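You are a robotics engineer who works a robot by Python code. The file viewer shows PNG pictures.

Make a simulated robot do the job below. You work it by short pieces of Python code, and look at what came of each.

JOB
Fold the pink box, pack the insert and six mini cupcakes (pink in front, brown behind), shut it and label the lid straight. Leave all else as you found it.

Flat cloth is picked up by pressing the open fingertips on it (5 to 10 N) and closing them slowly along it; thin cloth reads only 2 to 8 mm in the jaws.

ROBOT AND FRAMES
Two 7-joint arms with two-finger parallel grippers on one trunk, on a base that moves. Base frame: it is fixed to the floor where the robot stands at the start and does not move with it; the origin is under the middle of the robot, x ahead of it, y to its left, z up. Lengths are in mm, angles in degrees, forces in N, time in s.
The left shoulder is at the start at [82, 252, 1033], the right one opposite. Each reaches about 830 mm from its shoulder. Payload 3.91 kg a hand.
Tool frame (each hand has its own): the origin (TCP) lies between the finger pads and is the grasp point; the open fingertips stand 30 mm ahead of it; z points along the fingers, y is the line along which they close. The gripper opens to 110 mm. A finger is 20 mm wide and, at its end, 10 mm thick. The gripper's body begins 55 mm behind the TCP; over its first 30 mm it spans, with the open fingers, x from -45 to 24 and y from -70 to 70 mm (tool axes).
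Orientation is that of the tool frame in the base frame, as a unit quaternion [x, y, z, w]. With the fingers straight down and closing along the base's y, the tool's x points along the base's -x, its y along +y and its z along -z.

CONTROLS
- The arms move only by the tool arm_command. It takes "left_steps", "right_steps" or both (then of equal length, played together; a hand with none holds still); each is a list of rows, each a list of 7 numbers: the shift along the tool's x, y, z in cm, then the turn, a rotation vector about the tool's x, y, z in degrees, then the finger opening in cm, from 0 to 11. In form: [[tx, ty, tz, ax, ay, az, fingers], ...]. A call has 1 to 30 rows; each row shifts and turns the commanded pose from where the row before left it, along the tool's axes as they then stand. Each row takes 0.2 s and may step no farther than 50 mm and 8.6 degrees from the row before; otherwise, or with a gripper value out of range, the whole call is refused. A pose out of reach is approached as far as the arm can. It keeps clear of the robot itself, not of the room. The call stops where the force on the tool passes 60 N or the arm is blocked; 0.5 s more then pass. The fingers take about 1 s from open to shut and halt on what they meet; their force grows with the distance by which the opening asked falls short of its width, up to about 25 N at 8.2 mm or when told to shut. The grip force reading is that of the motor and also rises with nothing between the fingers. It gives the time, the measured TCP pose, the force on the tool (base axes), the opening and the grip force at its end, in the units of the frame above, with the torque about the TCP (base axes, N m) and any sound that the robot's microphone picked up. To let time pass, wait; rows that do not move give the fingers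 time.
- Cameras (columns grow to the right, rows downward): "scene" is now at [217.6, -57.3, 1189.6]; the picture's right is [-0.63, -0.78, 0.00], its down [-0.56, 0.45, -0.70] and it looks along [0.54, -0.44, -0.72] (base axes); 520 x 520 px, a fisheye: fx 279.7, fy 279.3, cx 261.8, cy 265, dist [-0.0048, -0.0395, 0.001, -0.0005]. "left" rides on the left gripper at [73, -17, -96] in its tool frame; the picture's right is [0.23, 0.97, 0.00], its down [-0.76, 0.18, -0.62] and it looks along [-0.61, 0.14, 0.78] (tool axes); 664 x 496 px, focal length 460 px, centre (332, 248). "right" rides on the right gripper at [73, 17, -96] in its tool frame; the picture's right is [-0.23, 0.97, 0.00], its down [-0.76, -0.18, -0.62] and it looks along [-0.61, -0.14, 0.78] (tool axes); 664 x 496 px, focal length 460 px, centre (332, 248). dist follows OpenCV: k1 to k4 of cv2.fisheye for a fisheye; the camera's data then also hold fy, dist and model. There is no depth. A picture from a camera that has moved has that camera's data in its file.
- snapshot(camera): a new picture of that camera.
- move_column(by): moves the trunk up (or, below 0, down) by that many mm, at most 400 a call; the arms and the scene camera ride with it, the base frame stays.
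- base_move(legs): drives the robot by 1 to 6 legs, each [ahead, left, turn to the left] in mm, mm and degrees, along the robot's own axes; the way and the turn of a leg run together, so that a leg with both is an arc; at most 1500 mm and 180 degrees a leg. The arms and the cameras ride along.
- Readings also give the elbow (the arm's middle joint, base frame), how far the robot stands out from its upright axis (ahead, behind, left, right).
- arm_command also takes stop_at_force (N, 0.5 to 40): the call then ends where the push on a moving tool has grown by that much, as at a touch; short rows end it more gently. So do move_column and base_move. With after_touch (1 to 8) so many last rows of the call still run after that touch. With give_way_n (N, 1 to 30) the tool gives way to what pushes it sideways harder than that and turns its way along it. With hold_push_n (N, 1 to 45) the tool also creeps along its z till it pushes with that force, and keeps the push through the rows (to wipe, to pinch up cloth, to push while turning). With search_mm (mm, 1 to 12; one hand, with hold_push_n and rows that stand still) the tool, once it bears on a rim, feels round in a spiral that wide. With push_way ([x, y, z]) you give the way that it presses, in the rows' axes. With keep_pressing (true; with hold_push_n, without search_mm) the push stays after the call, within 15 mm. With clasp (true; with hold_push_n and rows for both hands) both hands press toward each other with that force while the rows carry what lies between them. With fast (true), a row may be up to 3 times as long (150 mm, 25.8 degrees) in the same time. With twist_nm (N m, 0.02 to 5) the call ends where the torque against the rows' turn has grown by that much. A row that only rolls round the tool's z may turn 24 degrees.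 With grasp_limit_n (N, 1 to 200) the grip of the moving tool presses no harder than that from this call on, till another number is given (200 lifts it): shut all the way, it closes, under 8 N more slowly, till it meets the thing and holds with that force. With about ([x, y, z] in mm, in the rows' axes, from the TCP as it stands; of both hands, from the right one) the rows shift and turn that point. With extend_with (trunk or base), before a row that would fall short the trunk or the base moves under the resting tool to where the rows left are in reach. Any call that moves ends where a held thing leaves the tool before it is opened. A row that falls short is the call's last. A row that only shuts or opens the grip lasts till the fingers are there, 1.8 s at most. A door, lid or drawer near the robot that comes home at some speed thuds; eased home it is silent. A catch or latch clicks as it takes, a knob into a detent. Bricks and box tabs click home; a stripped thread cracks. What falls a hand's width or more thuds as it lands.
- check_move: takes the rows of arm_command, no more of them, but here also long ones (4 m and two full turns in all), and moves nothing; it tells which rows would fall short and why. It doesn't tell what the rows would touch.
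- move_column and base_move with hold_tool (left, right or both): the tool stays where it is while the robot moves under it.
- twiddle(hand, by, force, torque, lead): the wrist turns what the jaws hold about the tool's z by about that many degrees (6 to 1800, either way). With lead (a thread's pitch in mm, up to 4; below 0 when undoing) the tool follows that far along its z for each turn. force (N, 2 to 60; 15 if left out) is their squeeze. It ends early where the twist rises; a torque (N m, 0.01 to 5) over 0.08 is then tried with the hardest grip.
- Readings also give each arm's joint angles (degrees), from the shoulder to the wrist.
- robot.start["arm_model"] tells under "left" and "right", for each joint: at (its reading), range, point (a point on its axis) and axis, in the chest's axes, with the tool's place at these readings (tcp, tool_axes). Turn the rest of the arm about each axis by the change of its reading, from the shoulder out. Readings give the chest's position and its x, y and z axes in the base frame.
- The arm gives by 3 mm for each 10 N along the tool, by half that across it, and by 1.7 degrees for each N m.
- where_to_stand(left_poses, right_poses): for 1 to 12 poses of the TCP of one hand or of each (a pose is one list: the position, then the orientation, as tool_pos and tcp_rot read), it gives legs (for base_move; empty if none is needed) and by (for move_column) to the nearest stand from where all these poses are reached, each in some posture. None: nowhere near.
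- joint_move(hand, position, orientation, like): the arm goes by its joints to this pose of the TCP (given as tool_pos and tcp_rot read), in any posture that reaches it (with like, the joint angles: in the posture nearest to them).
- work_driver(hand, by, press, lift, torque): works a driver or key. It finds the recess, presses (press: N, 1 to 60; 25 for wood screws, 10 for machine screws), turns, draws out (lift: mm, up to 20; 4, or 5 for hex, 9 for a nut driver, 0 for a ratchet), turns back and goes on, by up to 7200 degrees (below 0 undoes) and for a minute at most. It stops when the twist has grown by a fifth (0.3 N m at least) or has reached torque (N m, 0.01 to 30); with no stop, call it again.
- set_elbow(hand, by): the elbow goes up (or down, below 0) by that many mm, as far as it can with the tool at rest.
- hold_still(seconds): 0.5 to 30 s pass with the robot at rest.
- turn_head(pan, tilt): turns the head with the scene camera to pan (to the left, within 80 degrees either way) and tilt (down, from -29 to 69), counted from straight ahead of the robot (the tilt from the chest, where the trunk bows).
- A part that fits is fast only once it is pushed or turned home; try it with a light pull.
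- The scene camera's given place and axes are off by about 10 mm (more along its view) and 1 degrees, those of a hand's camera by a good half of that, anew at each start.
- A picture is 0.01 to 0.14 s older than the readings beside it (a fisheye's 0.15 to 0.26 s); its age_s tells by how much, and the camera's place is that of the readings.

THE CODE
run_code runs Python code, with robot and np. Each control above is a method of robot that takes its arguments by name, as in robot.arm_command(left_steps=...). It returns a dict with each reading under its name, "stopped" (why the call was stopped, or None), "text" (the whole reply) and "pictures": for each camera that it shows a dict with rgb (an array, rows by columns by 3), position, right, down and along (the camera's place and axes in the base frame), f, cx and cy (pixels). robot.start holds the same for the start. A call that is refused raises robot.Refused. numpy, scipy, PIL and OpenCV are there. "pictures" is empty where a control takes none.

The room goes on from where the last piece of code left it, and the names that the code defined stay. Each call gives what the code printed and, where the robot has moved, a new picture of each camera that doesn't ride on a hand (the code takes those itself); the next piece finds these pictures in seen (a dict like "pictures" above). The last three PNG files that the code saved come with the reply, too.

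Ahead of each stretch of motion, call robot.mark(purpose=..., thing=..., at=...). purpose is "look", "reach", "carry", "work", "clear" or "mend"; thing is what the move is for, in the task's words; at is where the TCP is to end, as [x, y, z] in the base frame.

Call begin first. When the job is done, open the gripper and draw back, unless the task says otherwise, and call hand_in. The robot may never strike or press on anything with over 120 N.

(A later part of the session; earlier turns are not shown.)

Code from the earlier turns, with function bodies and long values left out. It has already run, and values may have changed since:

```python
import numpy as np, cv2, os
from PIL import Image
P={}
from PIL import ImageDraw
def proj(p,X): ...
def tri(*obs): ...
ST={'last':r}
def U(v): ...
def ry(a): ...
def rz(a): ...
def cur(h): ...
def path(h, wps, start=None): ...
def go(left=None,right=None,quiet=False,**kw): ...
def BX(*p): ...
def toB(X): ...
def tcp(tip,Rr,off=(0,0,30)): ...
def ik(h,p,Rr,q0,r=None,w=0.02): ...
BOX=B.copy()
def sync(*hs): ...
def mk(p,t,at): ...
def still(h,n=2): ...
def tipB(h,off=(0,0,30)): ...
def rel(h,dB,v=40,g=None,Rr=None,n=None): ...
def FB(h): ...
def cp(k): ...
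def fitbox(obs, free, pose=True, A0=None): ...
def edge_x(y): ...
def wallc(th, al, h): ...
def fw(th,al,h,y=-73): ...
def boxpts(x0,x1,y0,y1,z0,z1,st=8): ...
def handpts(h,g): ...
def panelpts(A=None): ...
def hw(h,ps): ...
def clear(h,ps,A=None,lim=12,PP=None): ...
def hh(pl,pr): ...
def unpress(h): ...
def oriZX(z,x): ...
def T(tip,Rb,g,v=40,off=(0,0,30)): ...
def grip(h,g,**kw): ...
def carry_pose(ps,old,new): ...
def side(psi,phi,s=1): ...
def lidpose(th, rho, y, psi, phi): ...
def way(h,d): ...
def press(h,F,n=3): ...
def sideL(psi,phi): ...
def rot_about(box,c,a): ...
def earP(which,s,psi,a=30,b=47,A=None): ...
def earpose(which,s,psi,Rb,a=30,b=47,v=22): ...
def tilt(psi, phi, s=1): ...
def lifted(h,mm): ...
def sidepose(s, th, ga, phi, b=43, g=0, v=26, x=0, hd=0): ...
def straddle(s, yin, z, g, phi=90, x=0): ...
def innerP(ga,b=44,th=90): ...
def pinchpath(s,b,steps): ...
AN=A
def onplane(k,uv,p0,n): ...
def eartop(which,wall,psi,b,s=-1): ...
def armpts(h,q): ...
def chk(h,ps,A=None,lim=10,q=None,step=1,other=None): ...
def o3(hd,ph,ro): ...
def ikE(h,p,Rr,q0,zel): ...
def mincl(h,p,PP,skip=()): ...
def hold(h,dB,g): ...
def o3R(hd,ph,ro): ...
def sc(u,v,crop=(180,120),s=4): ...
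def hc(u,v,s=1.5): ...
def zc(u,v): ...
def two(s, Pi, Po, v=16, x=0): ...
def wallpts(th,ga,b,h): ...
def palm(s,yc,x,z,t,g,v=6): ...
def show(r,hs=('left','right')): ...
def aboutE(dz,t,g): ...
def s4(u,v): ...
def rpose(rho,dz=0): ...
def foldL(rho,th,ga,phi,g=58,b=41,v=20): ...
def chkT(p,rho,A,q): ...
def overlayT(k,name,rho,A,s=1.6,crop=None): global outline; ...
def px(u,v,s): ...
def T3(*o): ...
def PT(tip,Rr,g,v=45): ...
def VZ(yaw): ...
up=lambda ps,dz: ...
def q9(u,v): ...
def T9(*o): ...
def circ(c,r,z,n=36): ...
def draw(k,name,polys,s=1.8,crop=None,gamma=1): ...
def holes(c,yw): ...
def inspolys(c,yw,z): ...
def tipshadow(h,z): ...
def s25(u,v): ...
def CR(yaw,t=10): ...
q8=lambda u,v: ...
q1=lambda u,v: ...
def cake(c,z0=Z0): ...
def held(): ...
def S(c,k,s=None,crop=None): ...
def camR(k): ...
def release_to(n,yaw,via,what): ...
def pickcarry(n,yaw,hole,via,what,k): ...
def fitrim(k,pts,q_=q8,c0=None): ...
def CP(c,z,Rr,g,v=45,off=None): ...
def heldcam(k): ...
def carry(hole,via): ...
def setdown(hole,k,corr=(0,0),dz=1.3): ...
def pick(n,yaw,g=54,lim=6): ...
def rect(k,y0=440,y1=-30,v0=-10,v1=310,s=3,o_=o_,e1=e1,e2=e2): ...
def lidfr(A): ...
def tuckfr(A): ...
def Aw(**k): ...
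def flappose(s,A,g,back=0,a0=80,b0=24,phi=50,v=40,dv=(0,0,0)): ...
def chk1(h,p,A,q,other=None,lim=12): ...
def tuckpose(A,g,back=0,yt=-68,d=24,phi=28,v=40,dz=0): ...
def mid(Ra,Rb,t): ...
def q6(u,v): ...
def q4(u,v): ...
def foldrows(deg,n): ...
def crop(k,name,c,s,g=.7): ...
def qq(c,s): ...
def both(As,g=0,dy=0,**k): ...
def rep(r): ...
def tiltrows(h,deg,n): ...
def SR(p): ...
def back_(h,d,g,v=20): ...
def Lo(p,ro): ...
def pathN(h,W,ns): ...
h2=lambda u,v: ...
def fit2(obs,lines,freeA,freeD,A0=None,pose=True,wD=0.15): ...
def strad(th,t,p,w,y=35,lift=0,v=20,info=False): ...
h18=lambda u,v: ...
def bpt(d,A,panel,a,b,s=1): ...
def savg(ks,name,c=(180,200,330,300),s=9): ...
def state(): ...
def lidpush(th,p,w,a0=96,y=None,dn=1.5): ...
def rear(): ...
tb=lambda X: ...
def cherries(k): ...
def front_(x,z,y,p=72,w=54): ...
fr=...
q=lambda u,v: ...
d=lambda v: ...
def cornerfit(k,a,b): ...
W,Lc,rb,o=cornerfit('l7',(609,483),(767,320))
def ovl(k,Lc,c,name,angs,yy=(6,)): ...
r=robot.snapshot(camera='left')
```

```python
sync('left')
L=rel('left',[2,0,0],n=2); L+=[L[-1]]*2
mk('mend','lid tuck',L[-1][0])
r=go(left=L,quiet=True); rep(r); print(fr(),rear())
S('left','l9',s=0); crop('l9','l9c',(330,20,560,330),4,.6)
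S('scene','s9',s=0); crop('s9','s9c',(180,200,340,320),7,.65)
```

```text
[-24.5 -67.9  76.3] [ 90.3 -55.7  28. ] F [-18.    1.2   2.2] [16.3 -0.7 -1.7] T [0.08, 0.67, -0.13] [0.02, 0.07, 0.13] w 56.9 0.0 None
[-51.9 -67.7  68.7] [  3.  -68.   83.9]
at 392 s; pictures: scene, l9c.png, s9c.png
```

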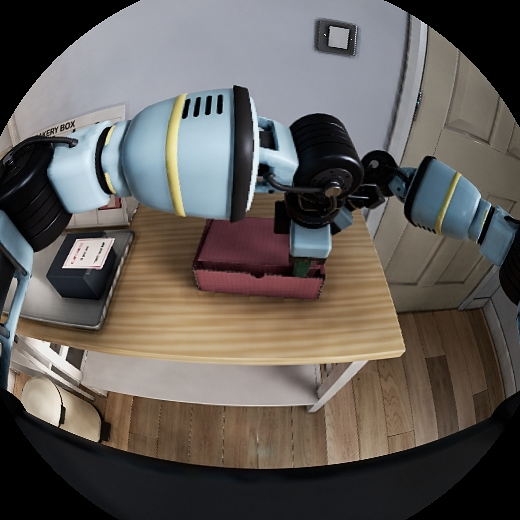

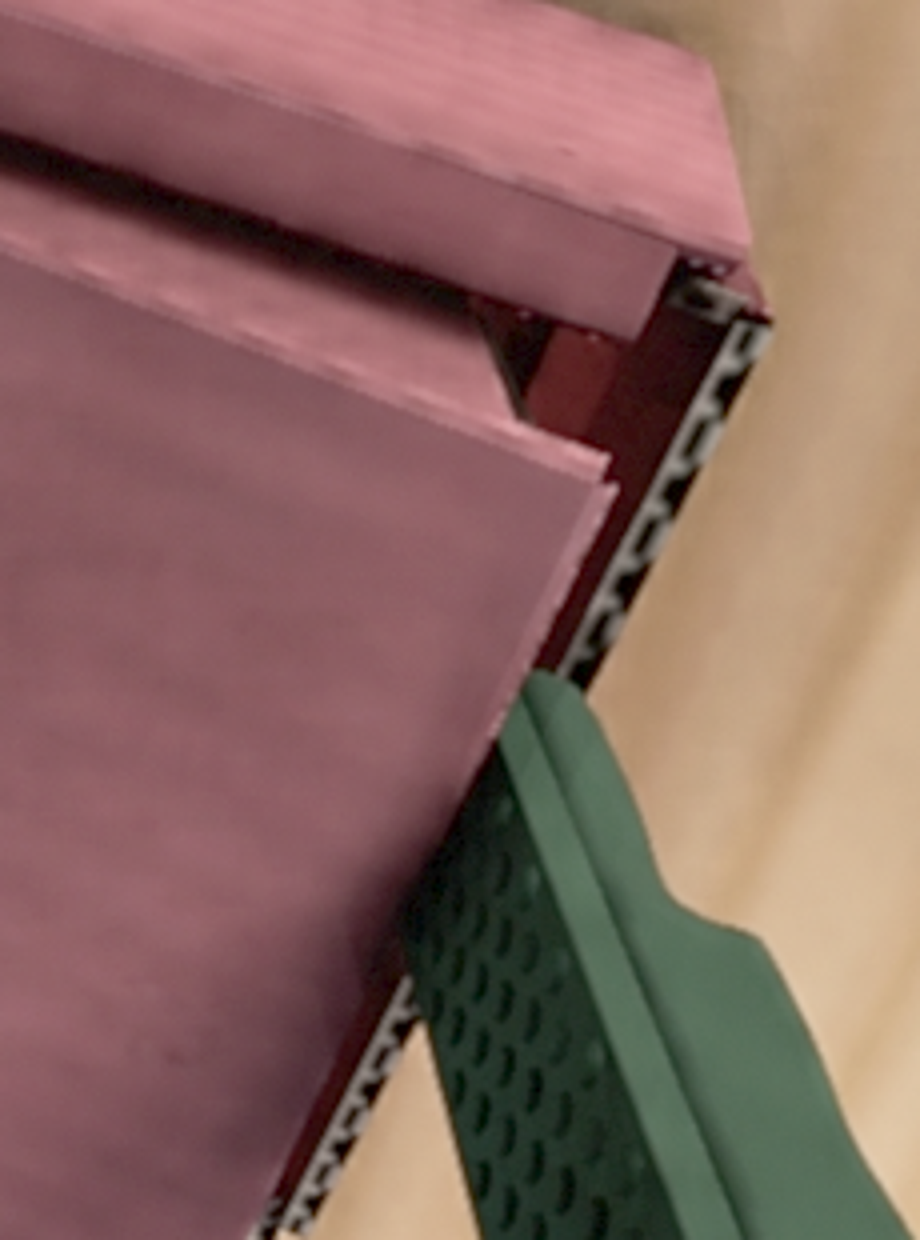

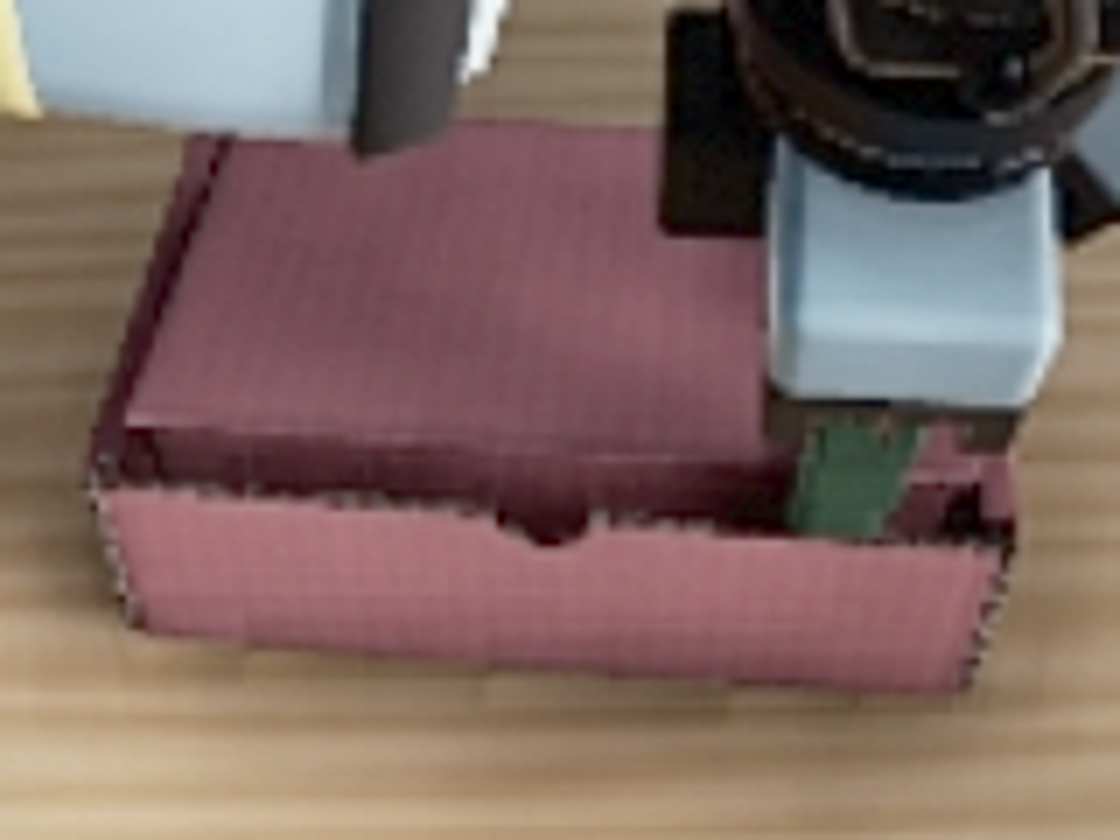

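```python
sync('left')
a=cur('left'); d=lambda v:(a[0]+rz(BOX[3]).apply(v),a[1],a[2])
L=pathN('left',[d([-21,1,1.5]),d([-37,2,2.5])],[3,2])
mk('mend','lid',L[-1][0])
r=go(left=L,quiet=True); rep(r); print(fr(),rear())
S('left','l10',s=0); crop('l10','l10c',(250,20,520,330),4,.6)
```

```text
[-51.9 -65.3  77.2] [ 84.6 -52.9  26.2] F [-0.4 -0.1  0.1] [ 1.3 -0.6  1. ] T [0.01, -0.02, 0.01] [0.02, -0.03, 0.03] w 54.3 0.0 None
[-77.8 -65.3  69.1] [-26.  -65.2  85.3]
at 393 s; pictures: scene, l10c.png
```

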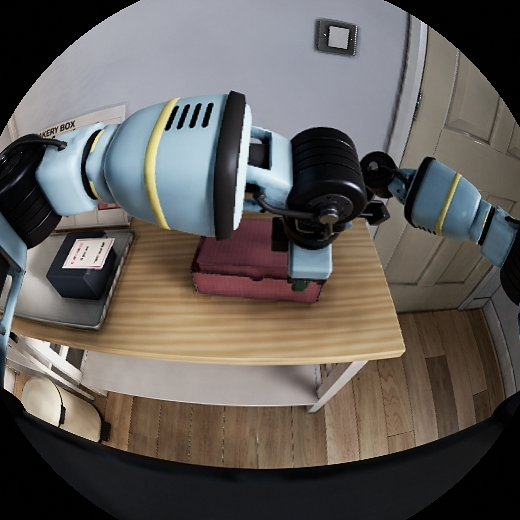

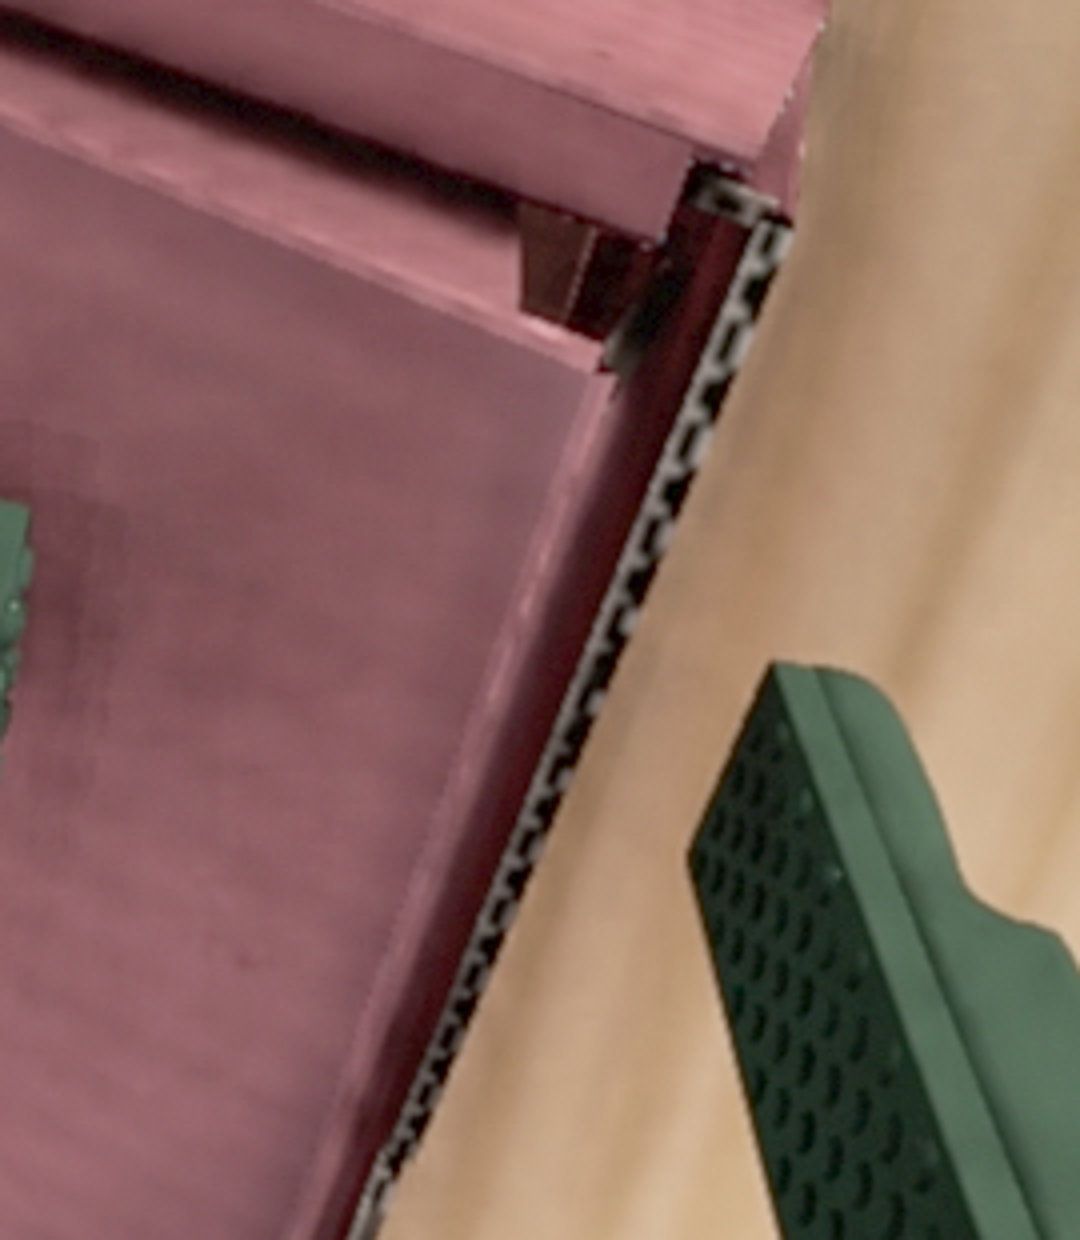

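```python
q=lambda u,v:np.array([250+u/4-.5,20+v/4-.5])
W,Lc,rb,o=cornerfit('l10',(615,374),(797,225))
for uv in ((598,228),(567,318),(655,270)):
    d_=rb(q(*uv)); print(np.round(o+d_*(15-o[2])/d_[2],1))
sync('left')
L=rel('left',[-1,0,-7],n=1)
mk('work','lid',L[-1][0]-np.array([0,0,10]))
r=go(left=L+[L[-1]]*7,hold_push_n=8,push_way=way('left',[0,0,-1]),quiet=True); rep(r); print(fr(),rear()); print(r['text'][:300])
S('left','l11',s=0); crop('l11','l11c',(250,20,520,330),4,.6)
S('scene','s11',s=0); crop('s11','s11c',(180,200,340,320),7,.65)
```

```text
l10 [ -70.1 -102.8   66. ] [-62.6 -93.8  79.6]
[-52.4 -84.4  15. ]
[-52.2 -75.3  15. ]
[-59.  -82.4  15. ]
[-54.4 -65.9  58.6] [ 84.5 -52.9  26.4] F [-0.2  0.5  3. ] [ 0.2  0.7 -0.5] T [-0.03, -0.12, 0.0] [-0.04, 0.0, 0.0] w 54.4 0.0 None
[-80.3 -66.   50.5] [-28.4 -65.8  66.7]
time: 395.1
left_tool_pos: [486.4, -383.6, 870.2]
left_tcp_rot: [-0.664, 0.732, -0.113, 0.1]
left_wrist_force: [-0.2, 0.5, 3.0]
left_mean force: [-0.65, 0.16, 2.4]
left_ft_torque: [-0.03, -0.12, 0.0]
left_gripper_width: 54.4
left_gripper_force: 0.2
left_joint angles: [134.6, 4.3, -98.0, 95.9, -97.7,
at 395 s; pictures: scene, l11c.png, s11c.png
```

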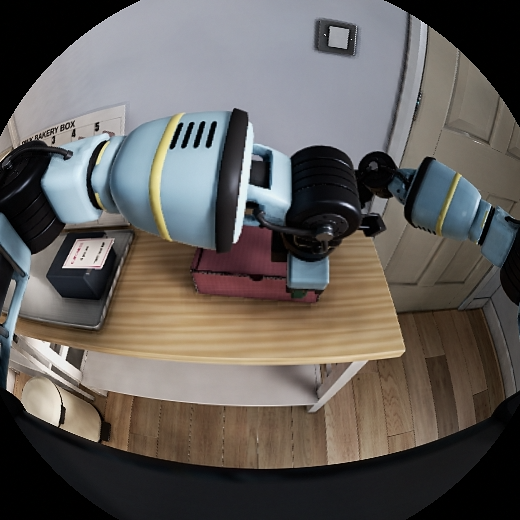

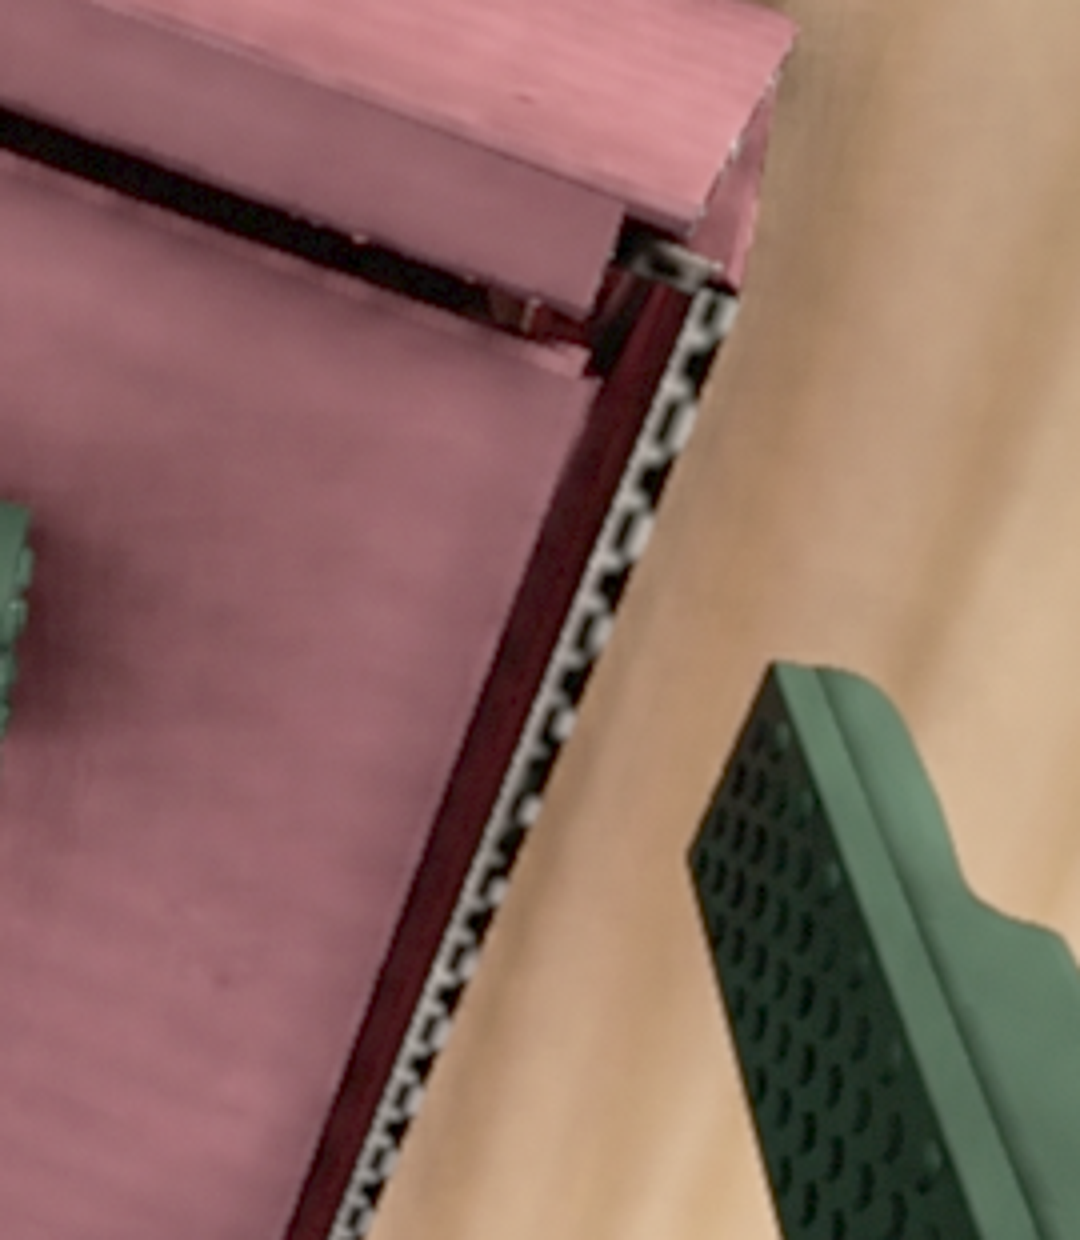

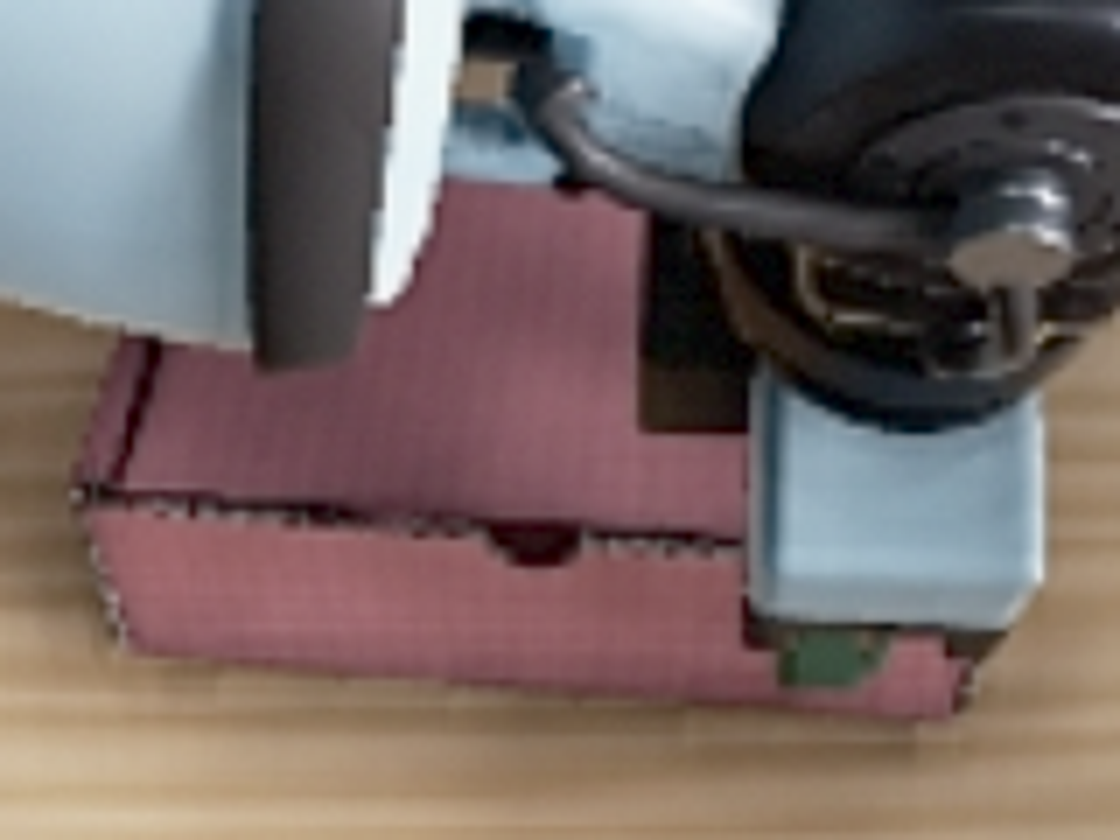

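```python
W,Lc,rb,o=cornerfit('l11',(602,380),(739,296))
d_=rb(q(602,380))
for dy in (8.5,9,9.5): print(np.round(o+d_*(W[1]+dy-o[1])/d_[1],1))
S('right','r11'); S('left','l11f')
```

```text
l11 [ -69.1 -105.2   66. ] [-62.6 -96.2  61.9]
[-62.7 -96.7  63.3]
[-62.6 -96.2  61.9]
[-62.5 -95.7  60.4]
at 395 s; pictures: r11.png, l11f.png
```

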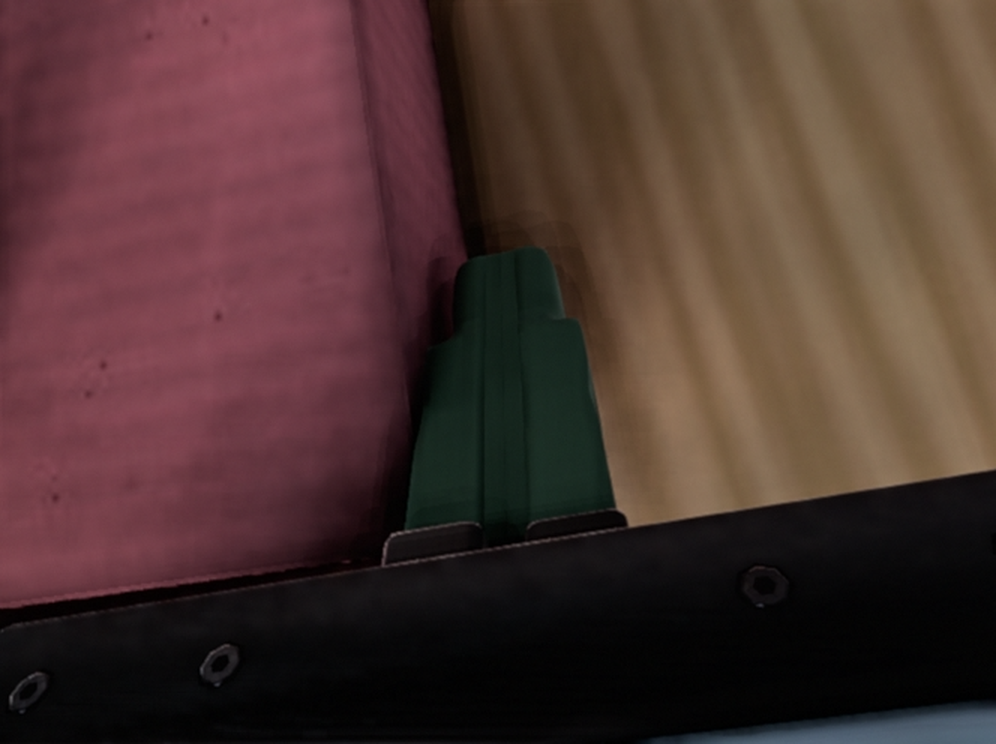

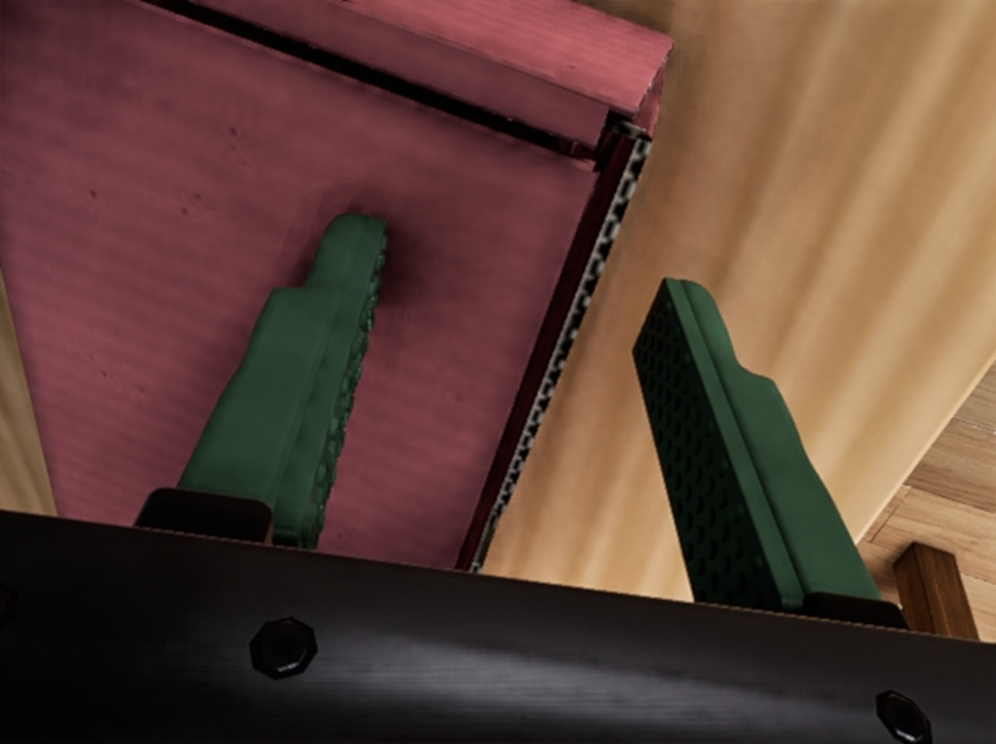

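```python
S('scene','s140',s=0); S('scene','s140b',s=0)
savg(['s140','s140b','s11','s0'],'lab',(30,215,150,335),9)
# which stored pictures see the label?
Lc0=np.array([546,7,859.])
for k in P:
    try:
        p=cp(k)
        if p.get('model')=='fisheye': continue
        if (Lc0-p['position'])@p['along']>30:
            uv=proj(p,Lc0[None])[0]
            if 0<uv[0]<664 and 0<uv[1]<400: print(k,np.round(uv),round(float(np.linalg.norm(Lc0-p['position']))),np.round(p['position']),end=' | ')
    except Exception as e: pass
```

```text
left [405. 368.] 258 [ 356.  -77. 1013.] | l71 [363. 236.] 251 [ 553. -144. 1059.] | l97 [106. 325.] 200 [370.  26. 951.] |
at 395 s; pictures: lab.png
```

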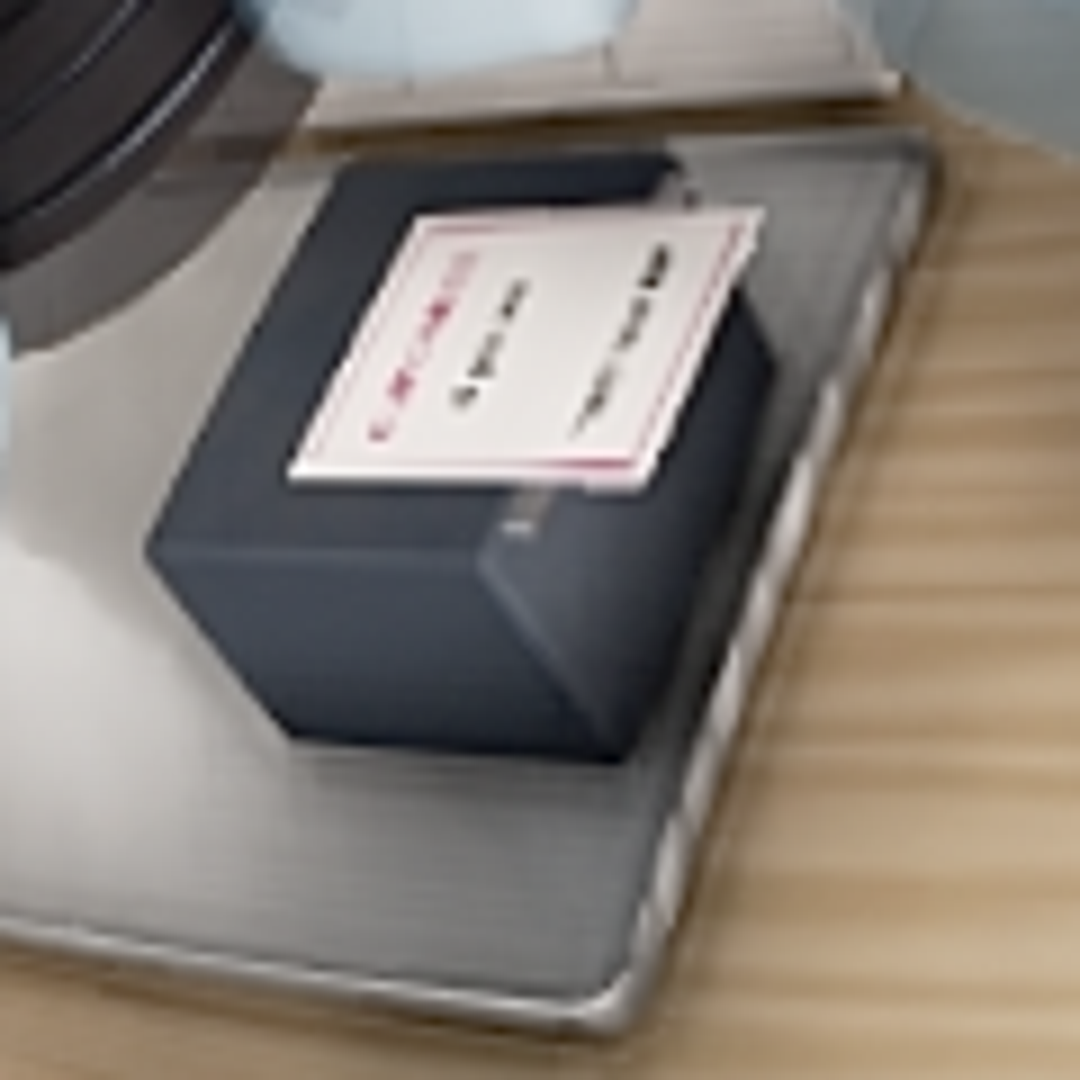

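```python
for k in ('left','l71','l97'): crop(k,'v_'+k,(0,0,664,496),1.7,.8)
```

```text
at 395 s; pictures: v_left.png, v_l71.png, v_l97.png
```

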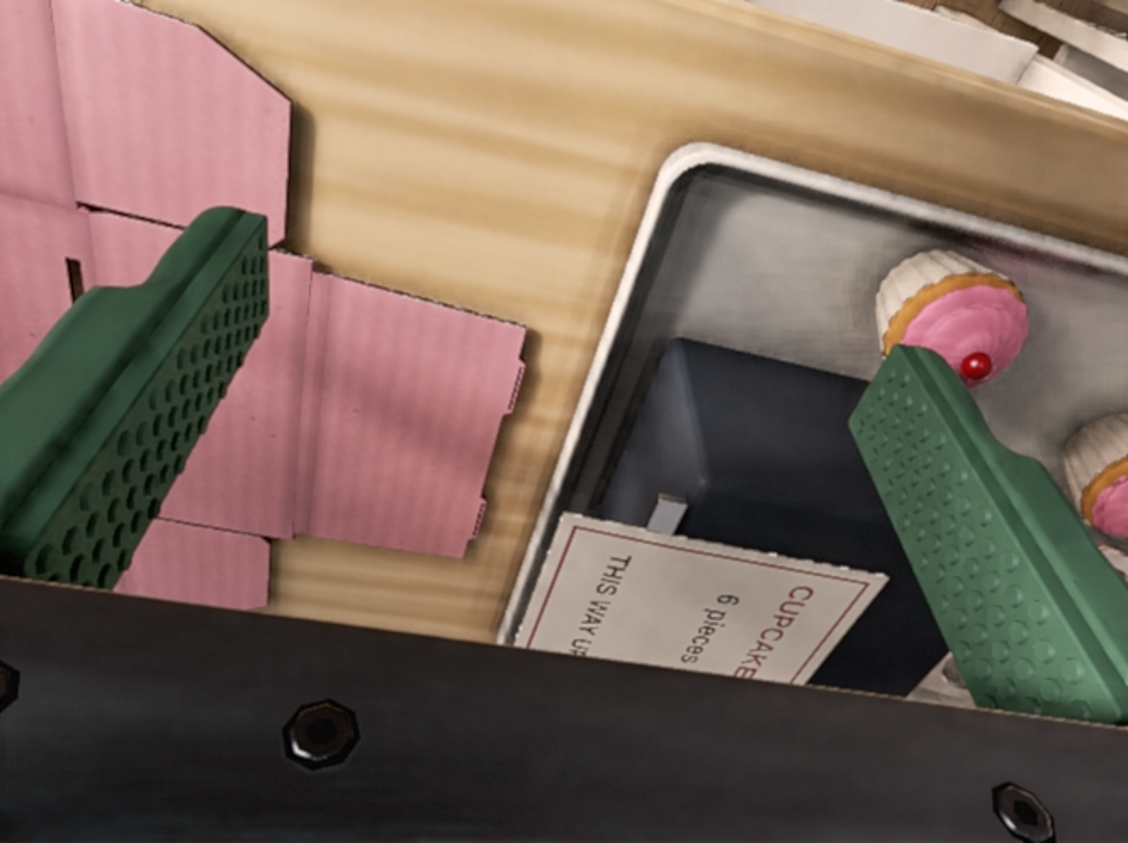

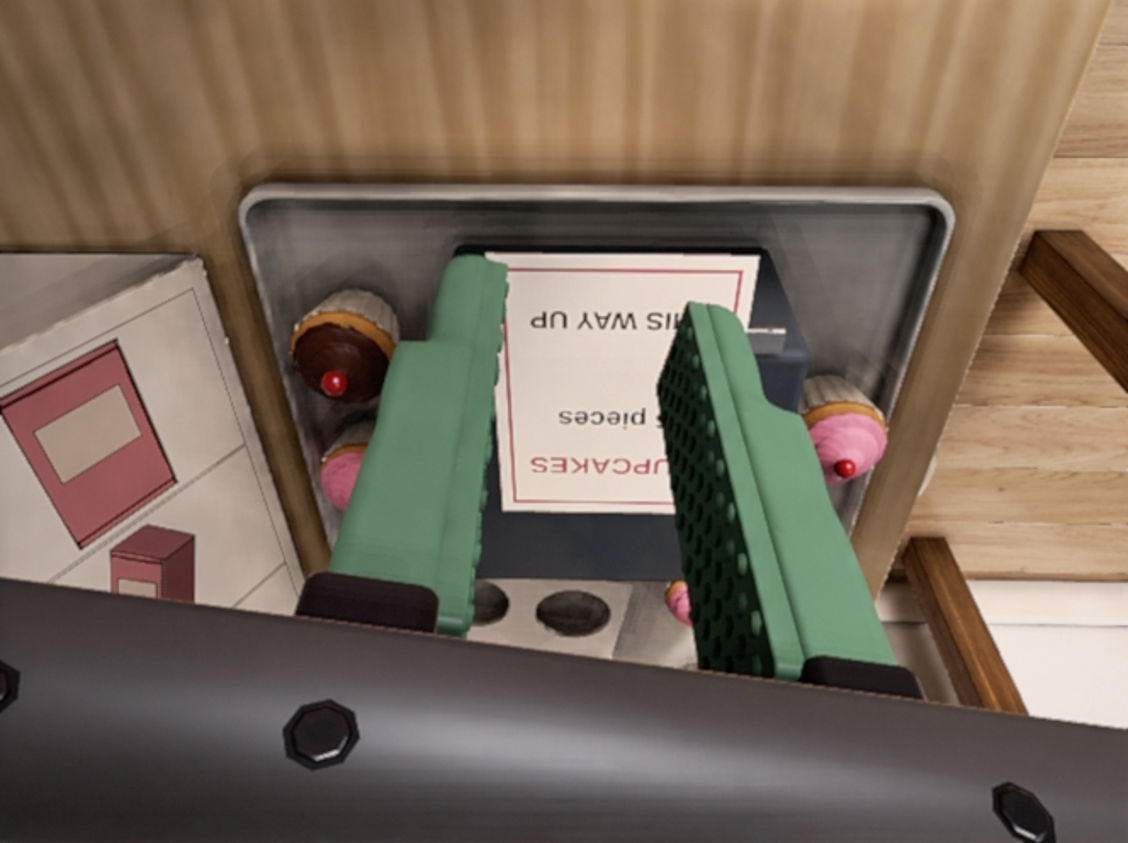

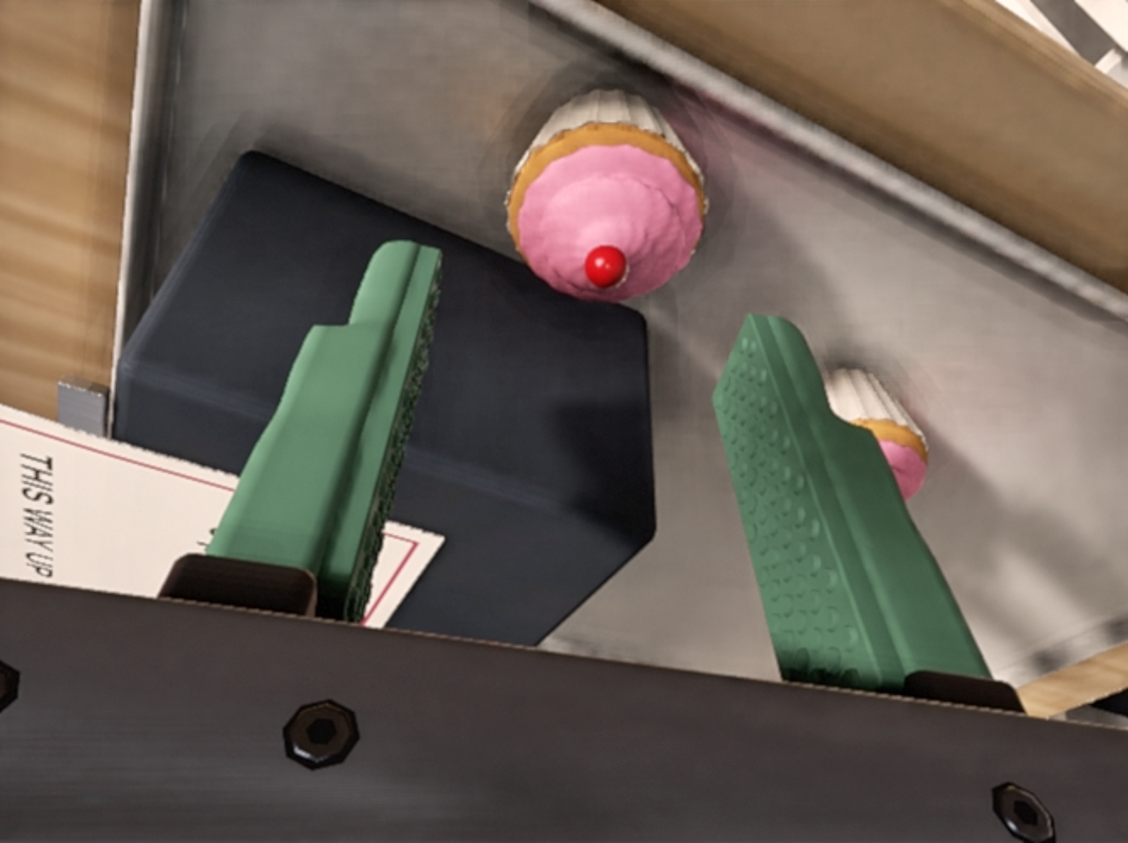

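```python
import cv2
def rect(k,o,ex,ey,w,h,s,name,g=.8):
    p=cp(k); u,v=np.meshgrid(np.arange(int(w*s))/s,np.arange(int(h*s))/s)
    X=np.array(o)+u[...,None]*np.array(ex)+v[...,None]*np.array(ey)
    uv=proj(p,X.reshape(-1,3)).reshape(*u.shape,2).astype(np.float32)
    im=cv2.remap(p['rgb'],uv[...,0],uv[...,1],cv2.INTER_CUBIC); im=(255*(im/255.)**g).astype(np.uint8)
    if name: Image.fromarray(im).save(name+'.png')
    return im
e=U(np.array([706-855,0,788-1045.]))
rect('l71',np.array([706,160,788])-170*e,[0,-1,0],e,190,180,5,'card1')
cands=[]
for k in P:
    p=cp(k); C=np.array([780,100,915.])
    if (C-p['position'])@p['along']>30:
        uv=proj(p,C[None])[0]
        if p.get('model')!='fisheye' and 30<uv[0]<630 and 30<uv[1]<380: cands.append((k,round(float(np.linalg.norm(C-p['position'])))))
print(cands)
rect('scene',np.array([706,440,788])-310*e,[0,-1,0],e,470,320,2.5,'card2')
f=lambda u,v:px(u,v,1.7); g_=qq((30,215),9)
print('far-front',tri((cp('left'),*f(888,575)),(cp('l97'),*f(445,537)),(cp('s140'),*g_(287,477))))
print('near-front',tri((cp('left'),*f(562,512)),(cp('l71'),*f(758,255)),(cp('s140'),*g_(645,490))))
print('far-back',tri((cp('l71'),*f(503,511)),(cp('s140'),*g_(416,214))))
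print('near-back',tri((cp('l71'),*f(485,253)),(cp('s140'),*g_(768,208))))
print('bar',tri((cp('left'),*f(660,493)),(cp('l97'),*f(59,381)),(cp('l71'),*f(786,328))))
```

```text
[('r36', 845)]
far-front (array([510.1,  57.8, 858.8]), [0.7, 0.9, 0.6])
near-front (array([506.9, -42.4, 856.8]), [1.0, 0.3, 1.2])
far-back (array([586.9,  55.1, 859.9]), [0.1, 0.1])
near-back (array([584. , -44.8, 856.7]), [0.2, 0.2])
bar (array([496.2, -17.9, 857.2]), [1.3, 1.6, 0.5])
at 395 s; pictures: card1.png, card2.png
```

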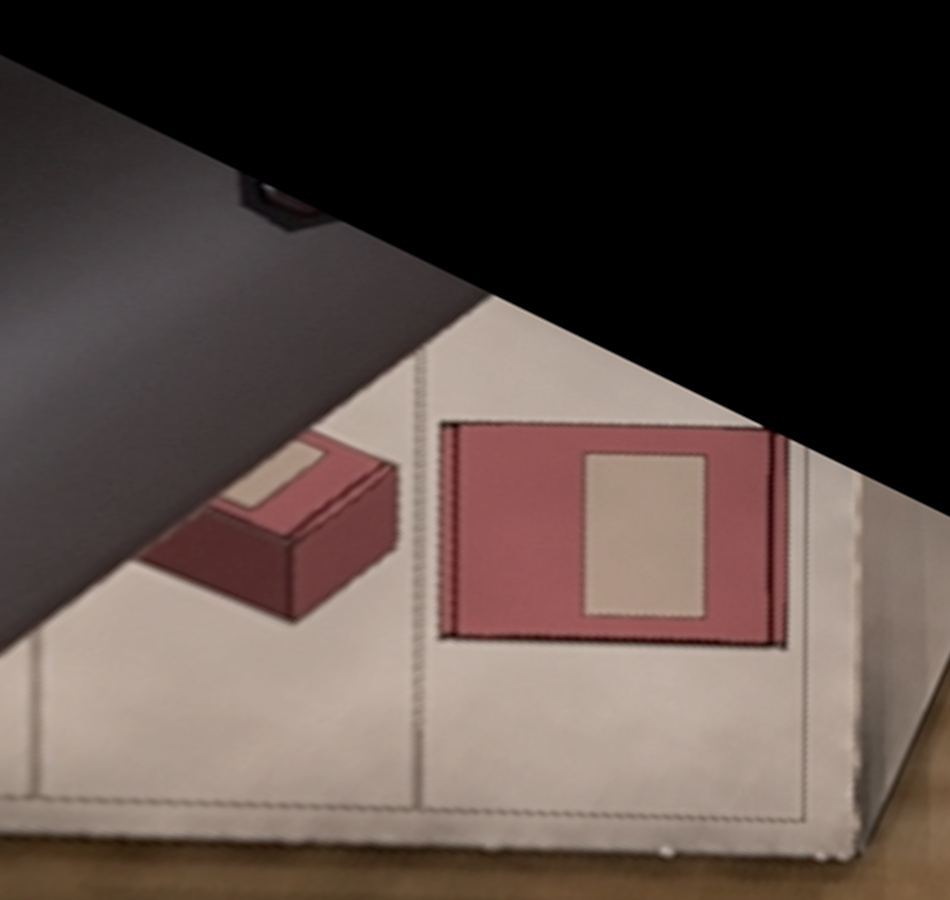

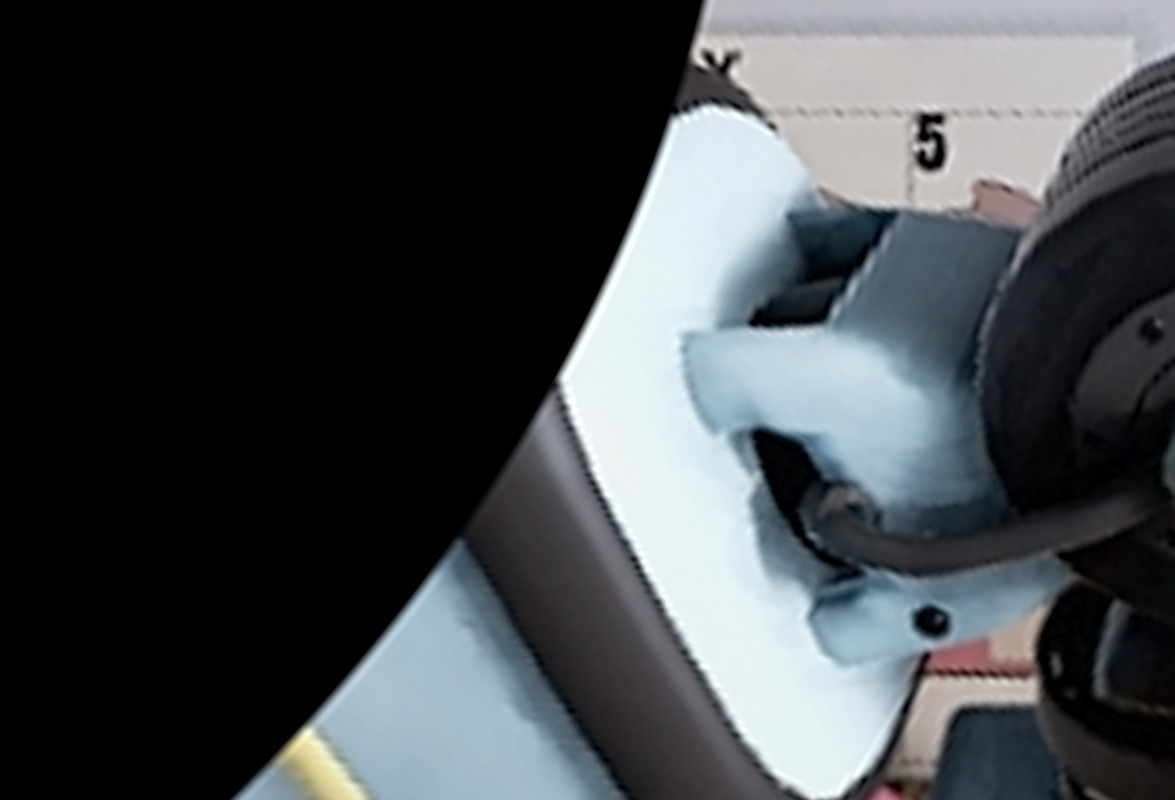

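```python
AN.update(Aw(th=-0.5))
LN=np.array([545.5,-43.6,857.0]); LAZ=88.2     # middle of the label's free edge; azimuth of its 'up'
def labR(az,tilt): return rz(az)*ry(tilt)        # label frame: x=up (to far end), y=left, z=normal; tilt>0 = far end down
def handon(N,RL,u,dep,psi,g,camright=True,dz=0):
    z=RL.apply([np.cos(np.radians(psi)),-np.sin(np.radians(psi)),0]); x=np.cross(z,RL.apply([0,0,1]))*(1 if camright else -1)
    Rr=oriZX(z,x); tip=N+RL.apply([dep,u,dz]); return (tcp(tip,Rr),Rr,g)
def lidN(tilt,gap=0,dx=0,dy=0,ztop=67):
    # near-edge middle when the far edge is gap above its place on the lid
    t=np.radians(tilt); return BX(np.array([50.3+dx-101.6*np.cos(t),-19.6+dy,ztop+gap+101.6*np.sin(t)]))
qL=np.array(ST['last']['left_joint angles'])
def simpath(h,ps,q,every=3):
    out=[]
    for i,p in enumerate(ps):
        q,e=ik(h,p[0],p[1],q)
        if i%every==0 or i==len(ps)-1: J=armpts(h,q); print(i,np.round(q).astype(int).tolist(),e,'elb',np.round(J[3]).astype(int).tolist(),'wr',np.round(J[5]).astype(int).tolist())
    return q
for psi in (30,40):
    G=handon(LN,labR(LAZ,5),20,12,psi,24); Pre=(G[0]-G[1].apply([0,0,40]),G[1],24); Pl=handon(lidN(11),labR(BOX[3],11),20,12,psi,0)
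    Up=(cur('left')[0]+[-10,10,60],cur('left')[1],40)
    ps=path('left',[Up,Pre,G,(G[0]+[0,0,30],G[1],0),(Pl[0]+[0,0,20],Pl[1],0),Pl]); print('psi',psi,len(ps)); simpath('left',ps,qL)
    for p in (Pre,G,Pl): print(clear('left',p,lim=30))
```

```text
psi 30 31
0 [137, 5, -96, 97, -95, 84, -1] 0.0 elb [411, -65, 1105] wr [425, -373, 1082]
3 [143, 9, -99, 107, -99, 90, 12] 0.0 elb [403, -44, 1134] wr [392, -349, 1088]
6 [145, 10, -108, 116, -109, 99, 32] 0.0 elb [400, -37, 1143] wr [364, -326, 1040]
9 [145, 9, -118, 120, -115, 111, 49] 0.0 elb [403, -40, 1135] wr [356, -304, 981]
12 [149, 1, -137, 119, -109, 112, 71] 0.0 elb [395, -78, 1154] wr [369, -276, 918]
15 [147, 9, -144, 115, -114, 112, 76] 18.3 elb [400, -33, 1140] wr [414, -219, 894]
18 [152, 5, -144, 124, -121, 112, 75] 4.3 elb [390, -55, 1168] wr [372, -226, 912]
21 [154, 2, -144, 131, -138, 109, 73] 0.0 elb [387, -70, 1175] wr [329, -222, 912]
24 [154, 4, -144, 136, -159, 102, 66] 0.0 elb [386, -59, 1177] wr [313, -209, 918]
27 [162, -4, -144, 135, -161, 87, 69] 27.5 elb [359, -103, 1216] wr [312, -229, 938]
30 [164, -11, -144, 131, -161, 79, 72] 54.3 elb [343, -147, 1221] wr [313, -255, 933]
{'body-frontL': 29, 'body-feL': 30, 'body-outL': 30, 'cam-frontL': 17, 'cam-lidL': 21, 'cam-tuckL': 22, 'cam-feL': 19, 'cam-flL': 21, 'cam-outL': 15, 'cam-innL': 17, 'zmin': {'fing': 50, 'body': 11, 'cam': 80}}
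{'body-frontL': 24, 'body-feL': 25, 'body-outL': 27, 'cam-frontL': 21, 'cam-lidL': 23, 'cam-tuckL': 26, 'cam-feL': 23, 'cam-flL': 23, 'cam-outL': 16, 'cam-innL': 18, 'zmin': {'fing': 47, 'body': 8, 'cam': 77}}
{'fing-frontL': 9, 'fing-lidL': 7, 'fing-tuckL': 8, 'fing-frontR': 10, 'fing-lidR': 9, 'fing-tuckR': 10, 'body-frontL': 23, 'zmin': {'fing': 72, 'body': 25, 'cam': 104}}
psi 40 30
0 [137, 5, -96, 97, -95, 84, -1] 0.0 elb [411, -65, 1105] wr [425, -373, 1082]
3 [143, 10, -99, 109, -101, 89, 13] 0.0 elb [403, -37, 1134] wr [387, -342, 1085]
6 [145, 12, -109, 121, -113, 100, 34] 0.0 elb [399, -23, 1141] wr [351, -308, 1032]
9 [145, 11, -121, 127, -122, 112, 53] 0.0 elb [402, -25, 1135] wr [336, -275, 967]
12 [150, 1, -143, 126, -116, 112, 80] 0.0 elb [394, -79, 1156] wr [345, -238, 896]
15 [153, 13, -144, 125, -123, 112, 73] 17.7 elb [388, -10, 1167] wr [385, -197, 922]
18 [152, 11, -144, 133, -141, 112, 70] 6.2 elb [391, -21, 1163] wr [337, -196, 914]
21 [151, 11, -144, 137, -161, 107, 63] 4.0 elb [391, -17, 1160] wr [314, -187, 915]
24 [159, 3, -144, 137, -161, 91, 66] 33.0 elb [371, -63, 1204] wr [312, -208, 938]
27 [167, -7, -144, 134, -161, 77, 71] 66.9 elb [339, -123, 1237] wr [316, -239, 952]
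29 [53, 23, -38, 129, -161, 45, -68] 0.0 elb [216, 56, 744] wr [368, -163, 899]
{'cam-frontL': 23, 'cam-lidL': 28, 'cam-tuckL': 29, 'cam-feL': 25, 'cam-flL': 29, 'cam-outL': 20, 'cam-innL': 24, 'zmin': {'fing': 50, 'body': 9, 'cam': 80}}
{'cam-frontL': 23, 'cam-lidL': 30, 'cam-feL': 25, 'cam-flL': 30, 'cam-outL': 20, 'cam-innL': 25, 'zmin': {'fing': 47, 'body': 6, 'cam': 77}}
{'fing-frontL': 9, 'fing-lidL': 6, 'fing-tuckL': 8, 'fing-frontR': 12, 'fing-lidR': 9, 'fing-tuckR': 11, 'body-frontL': 8, 'body-lidL': 17, 'body-tuckL': 17, 'body-feL': 18, 'body-flL': 21, 'body-outL': 21, 'body-innL': 19, 'zmin': {'fing': 71, 'body': 22, 'cam': 103}}
at 395 s; pictures: none, as the robot has not moved
```

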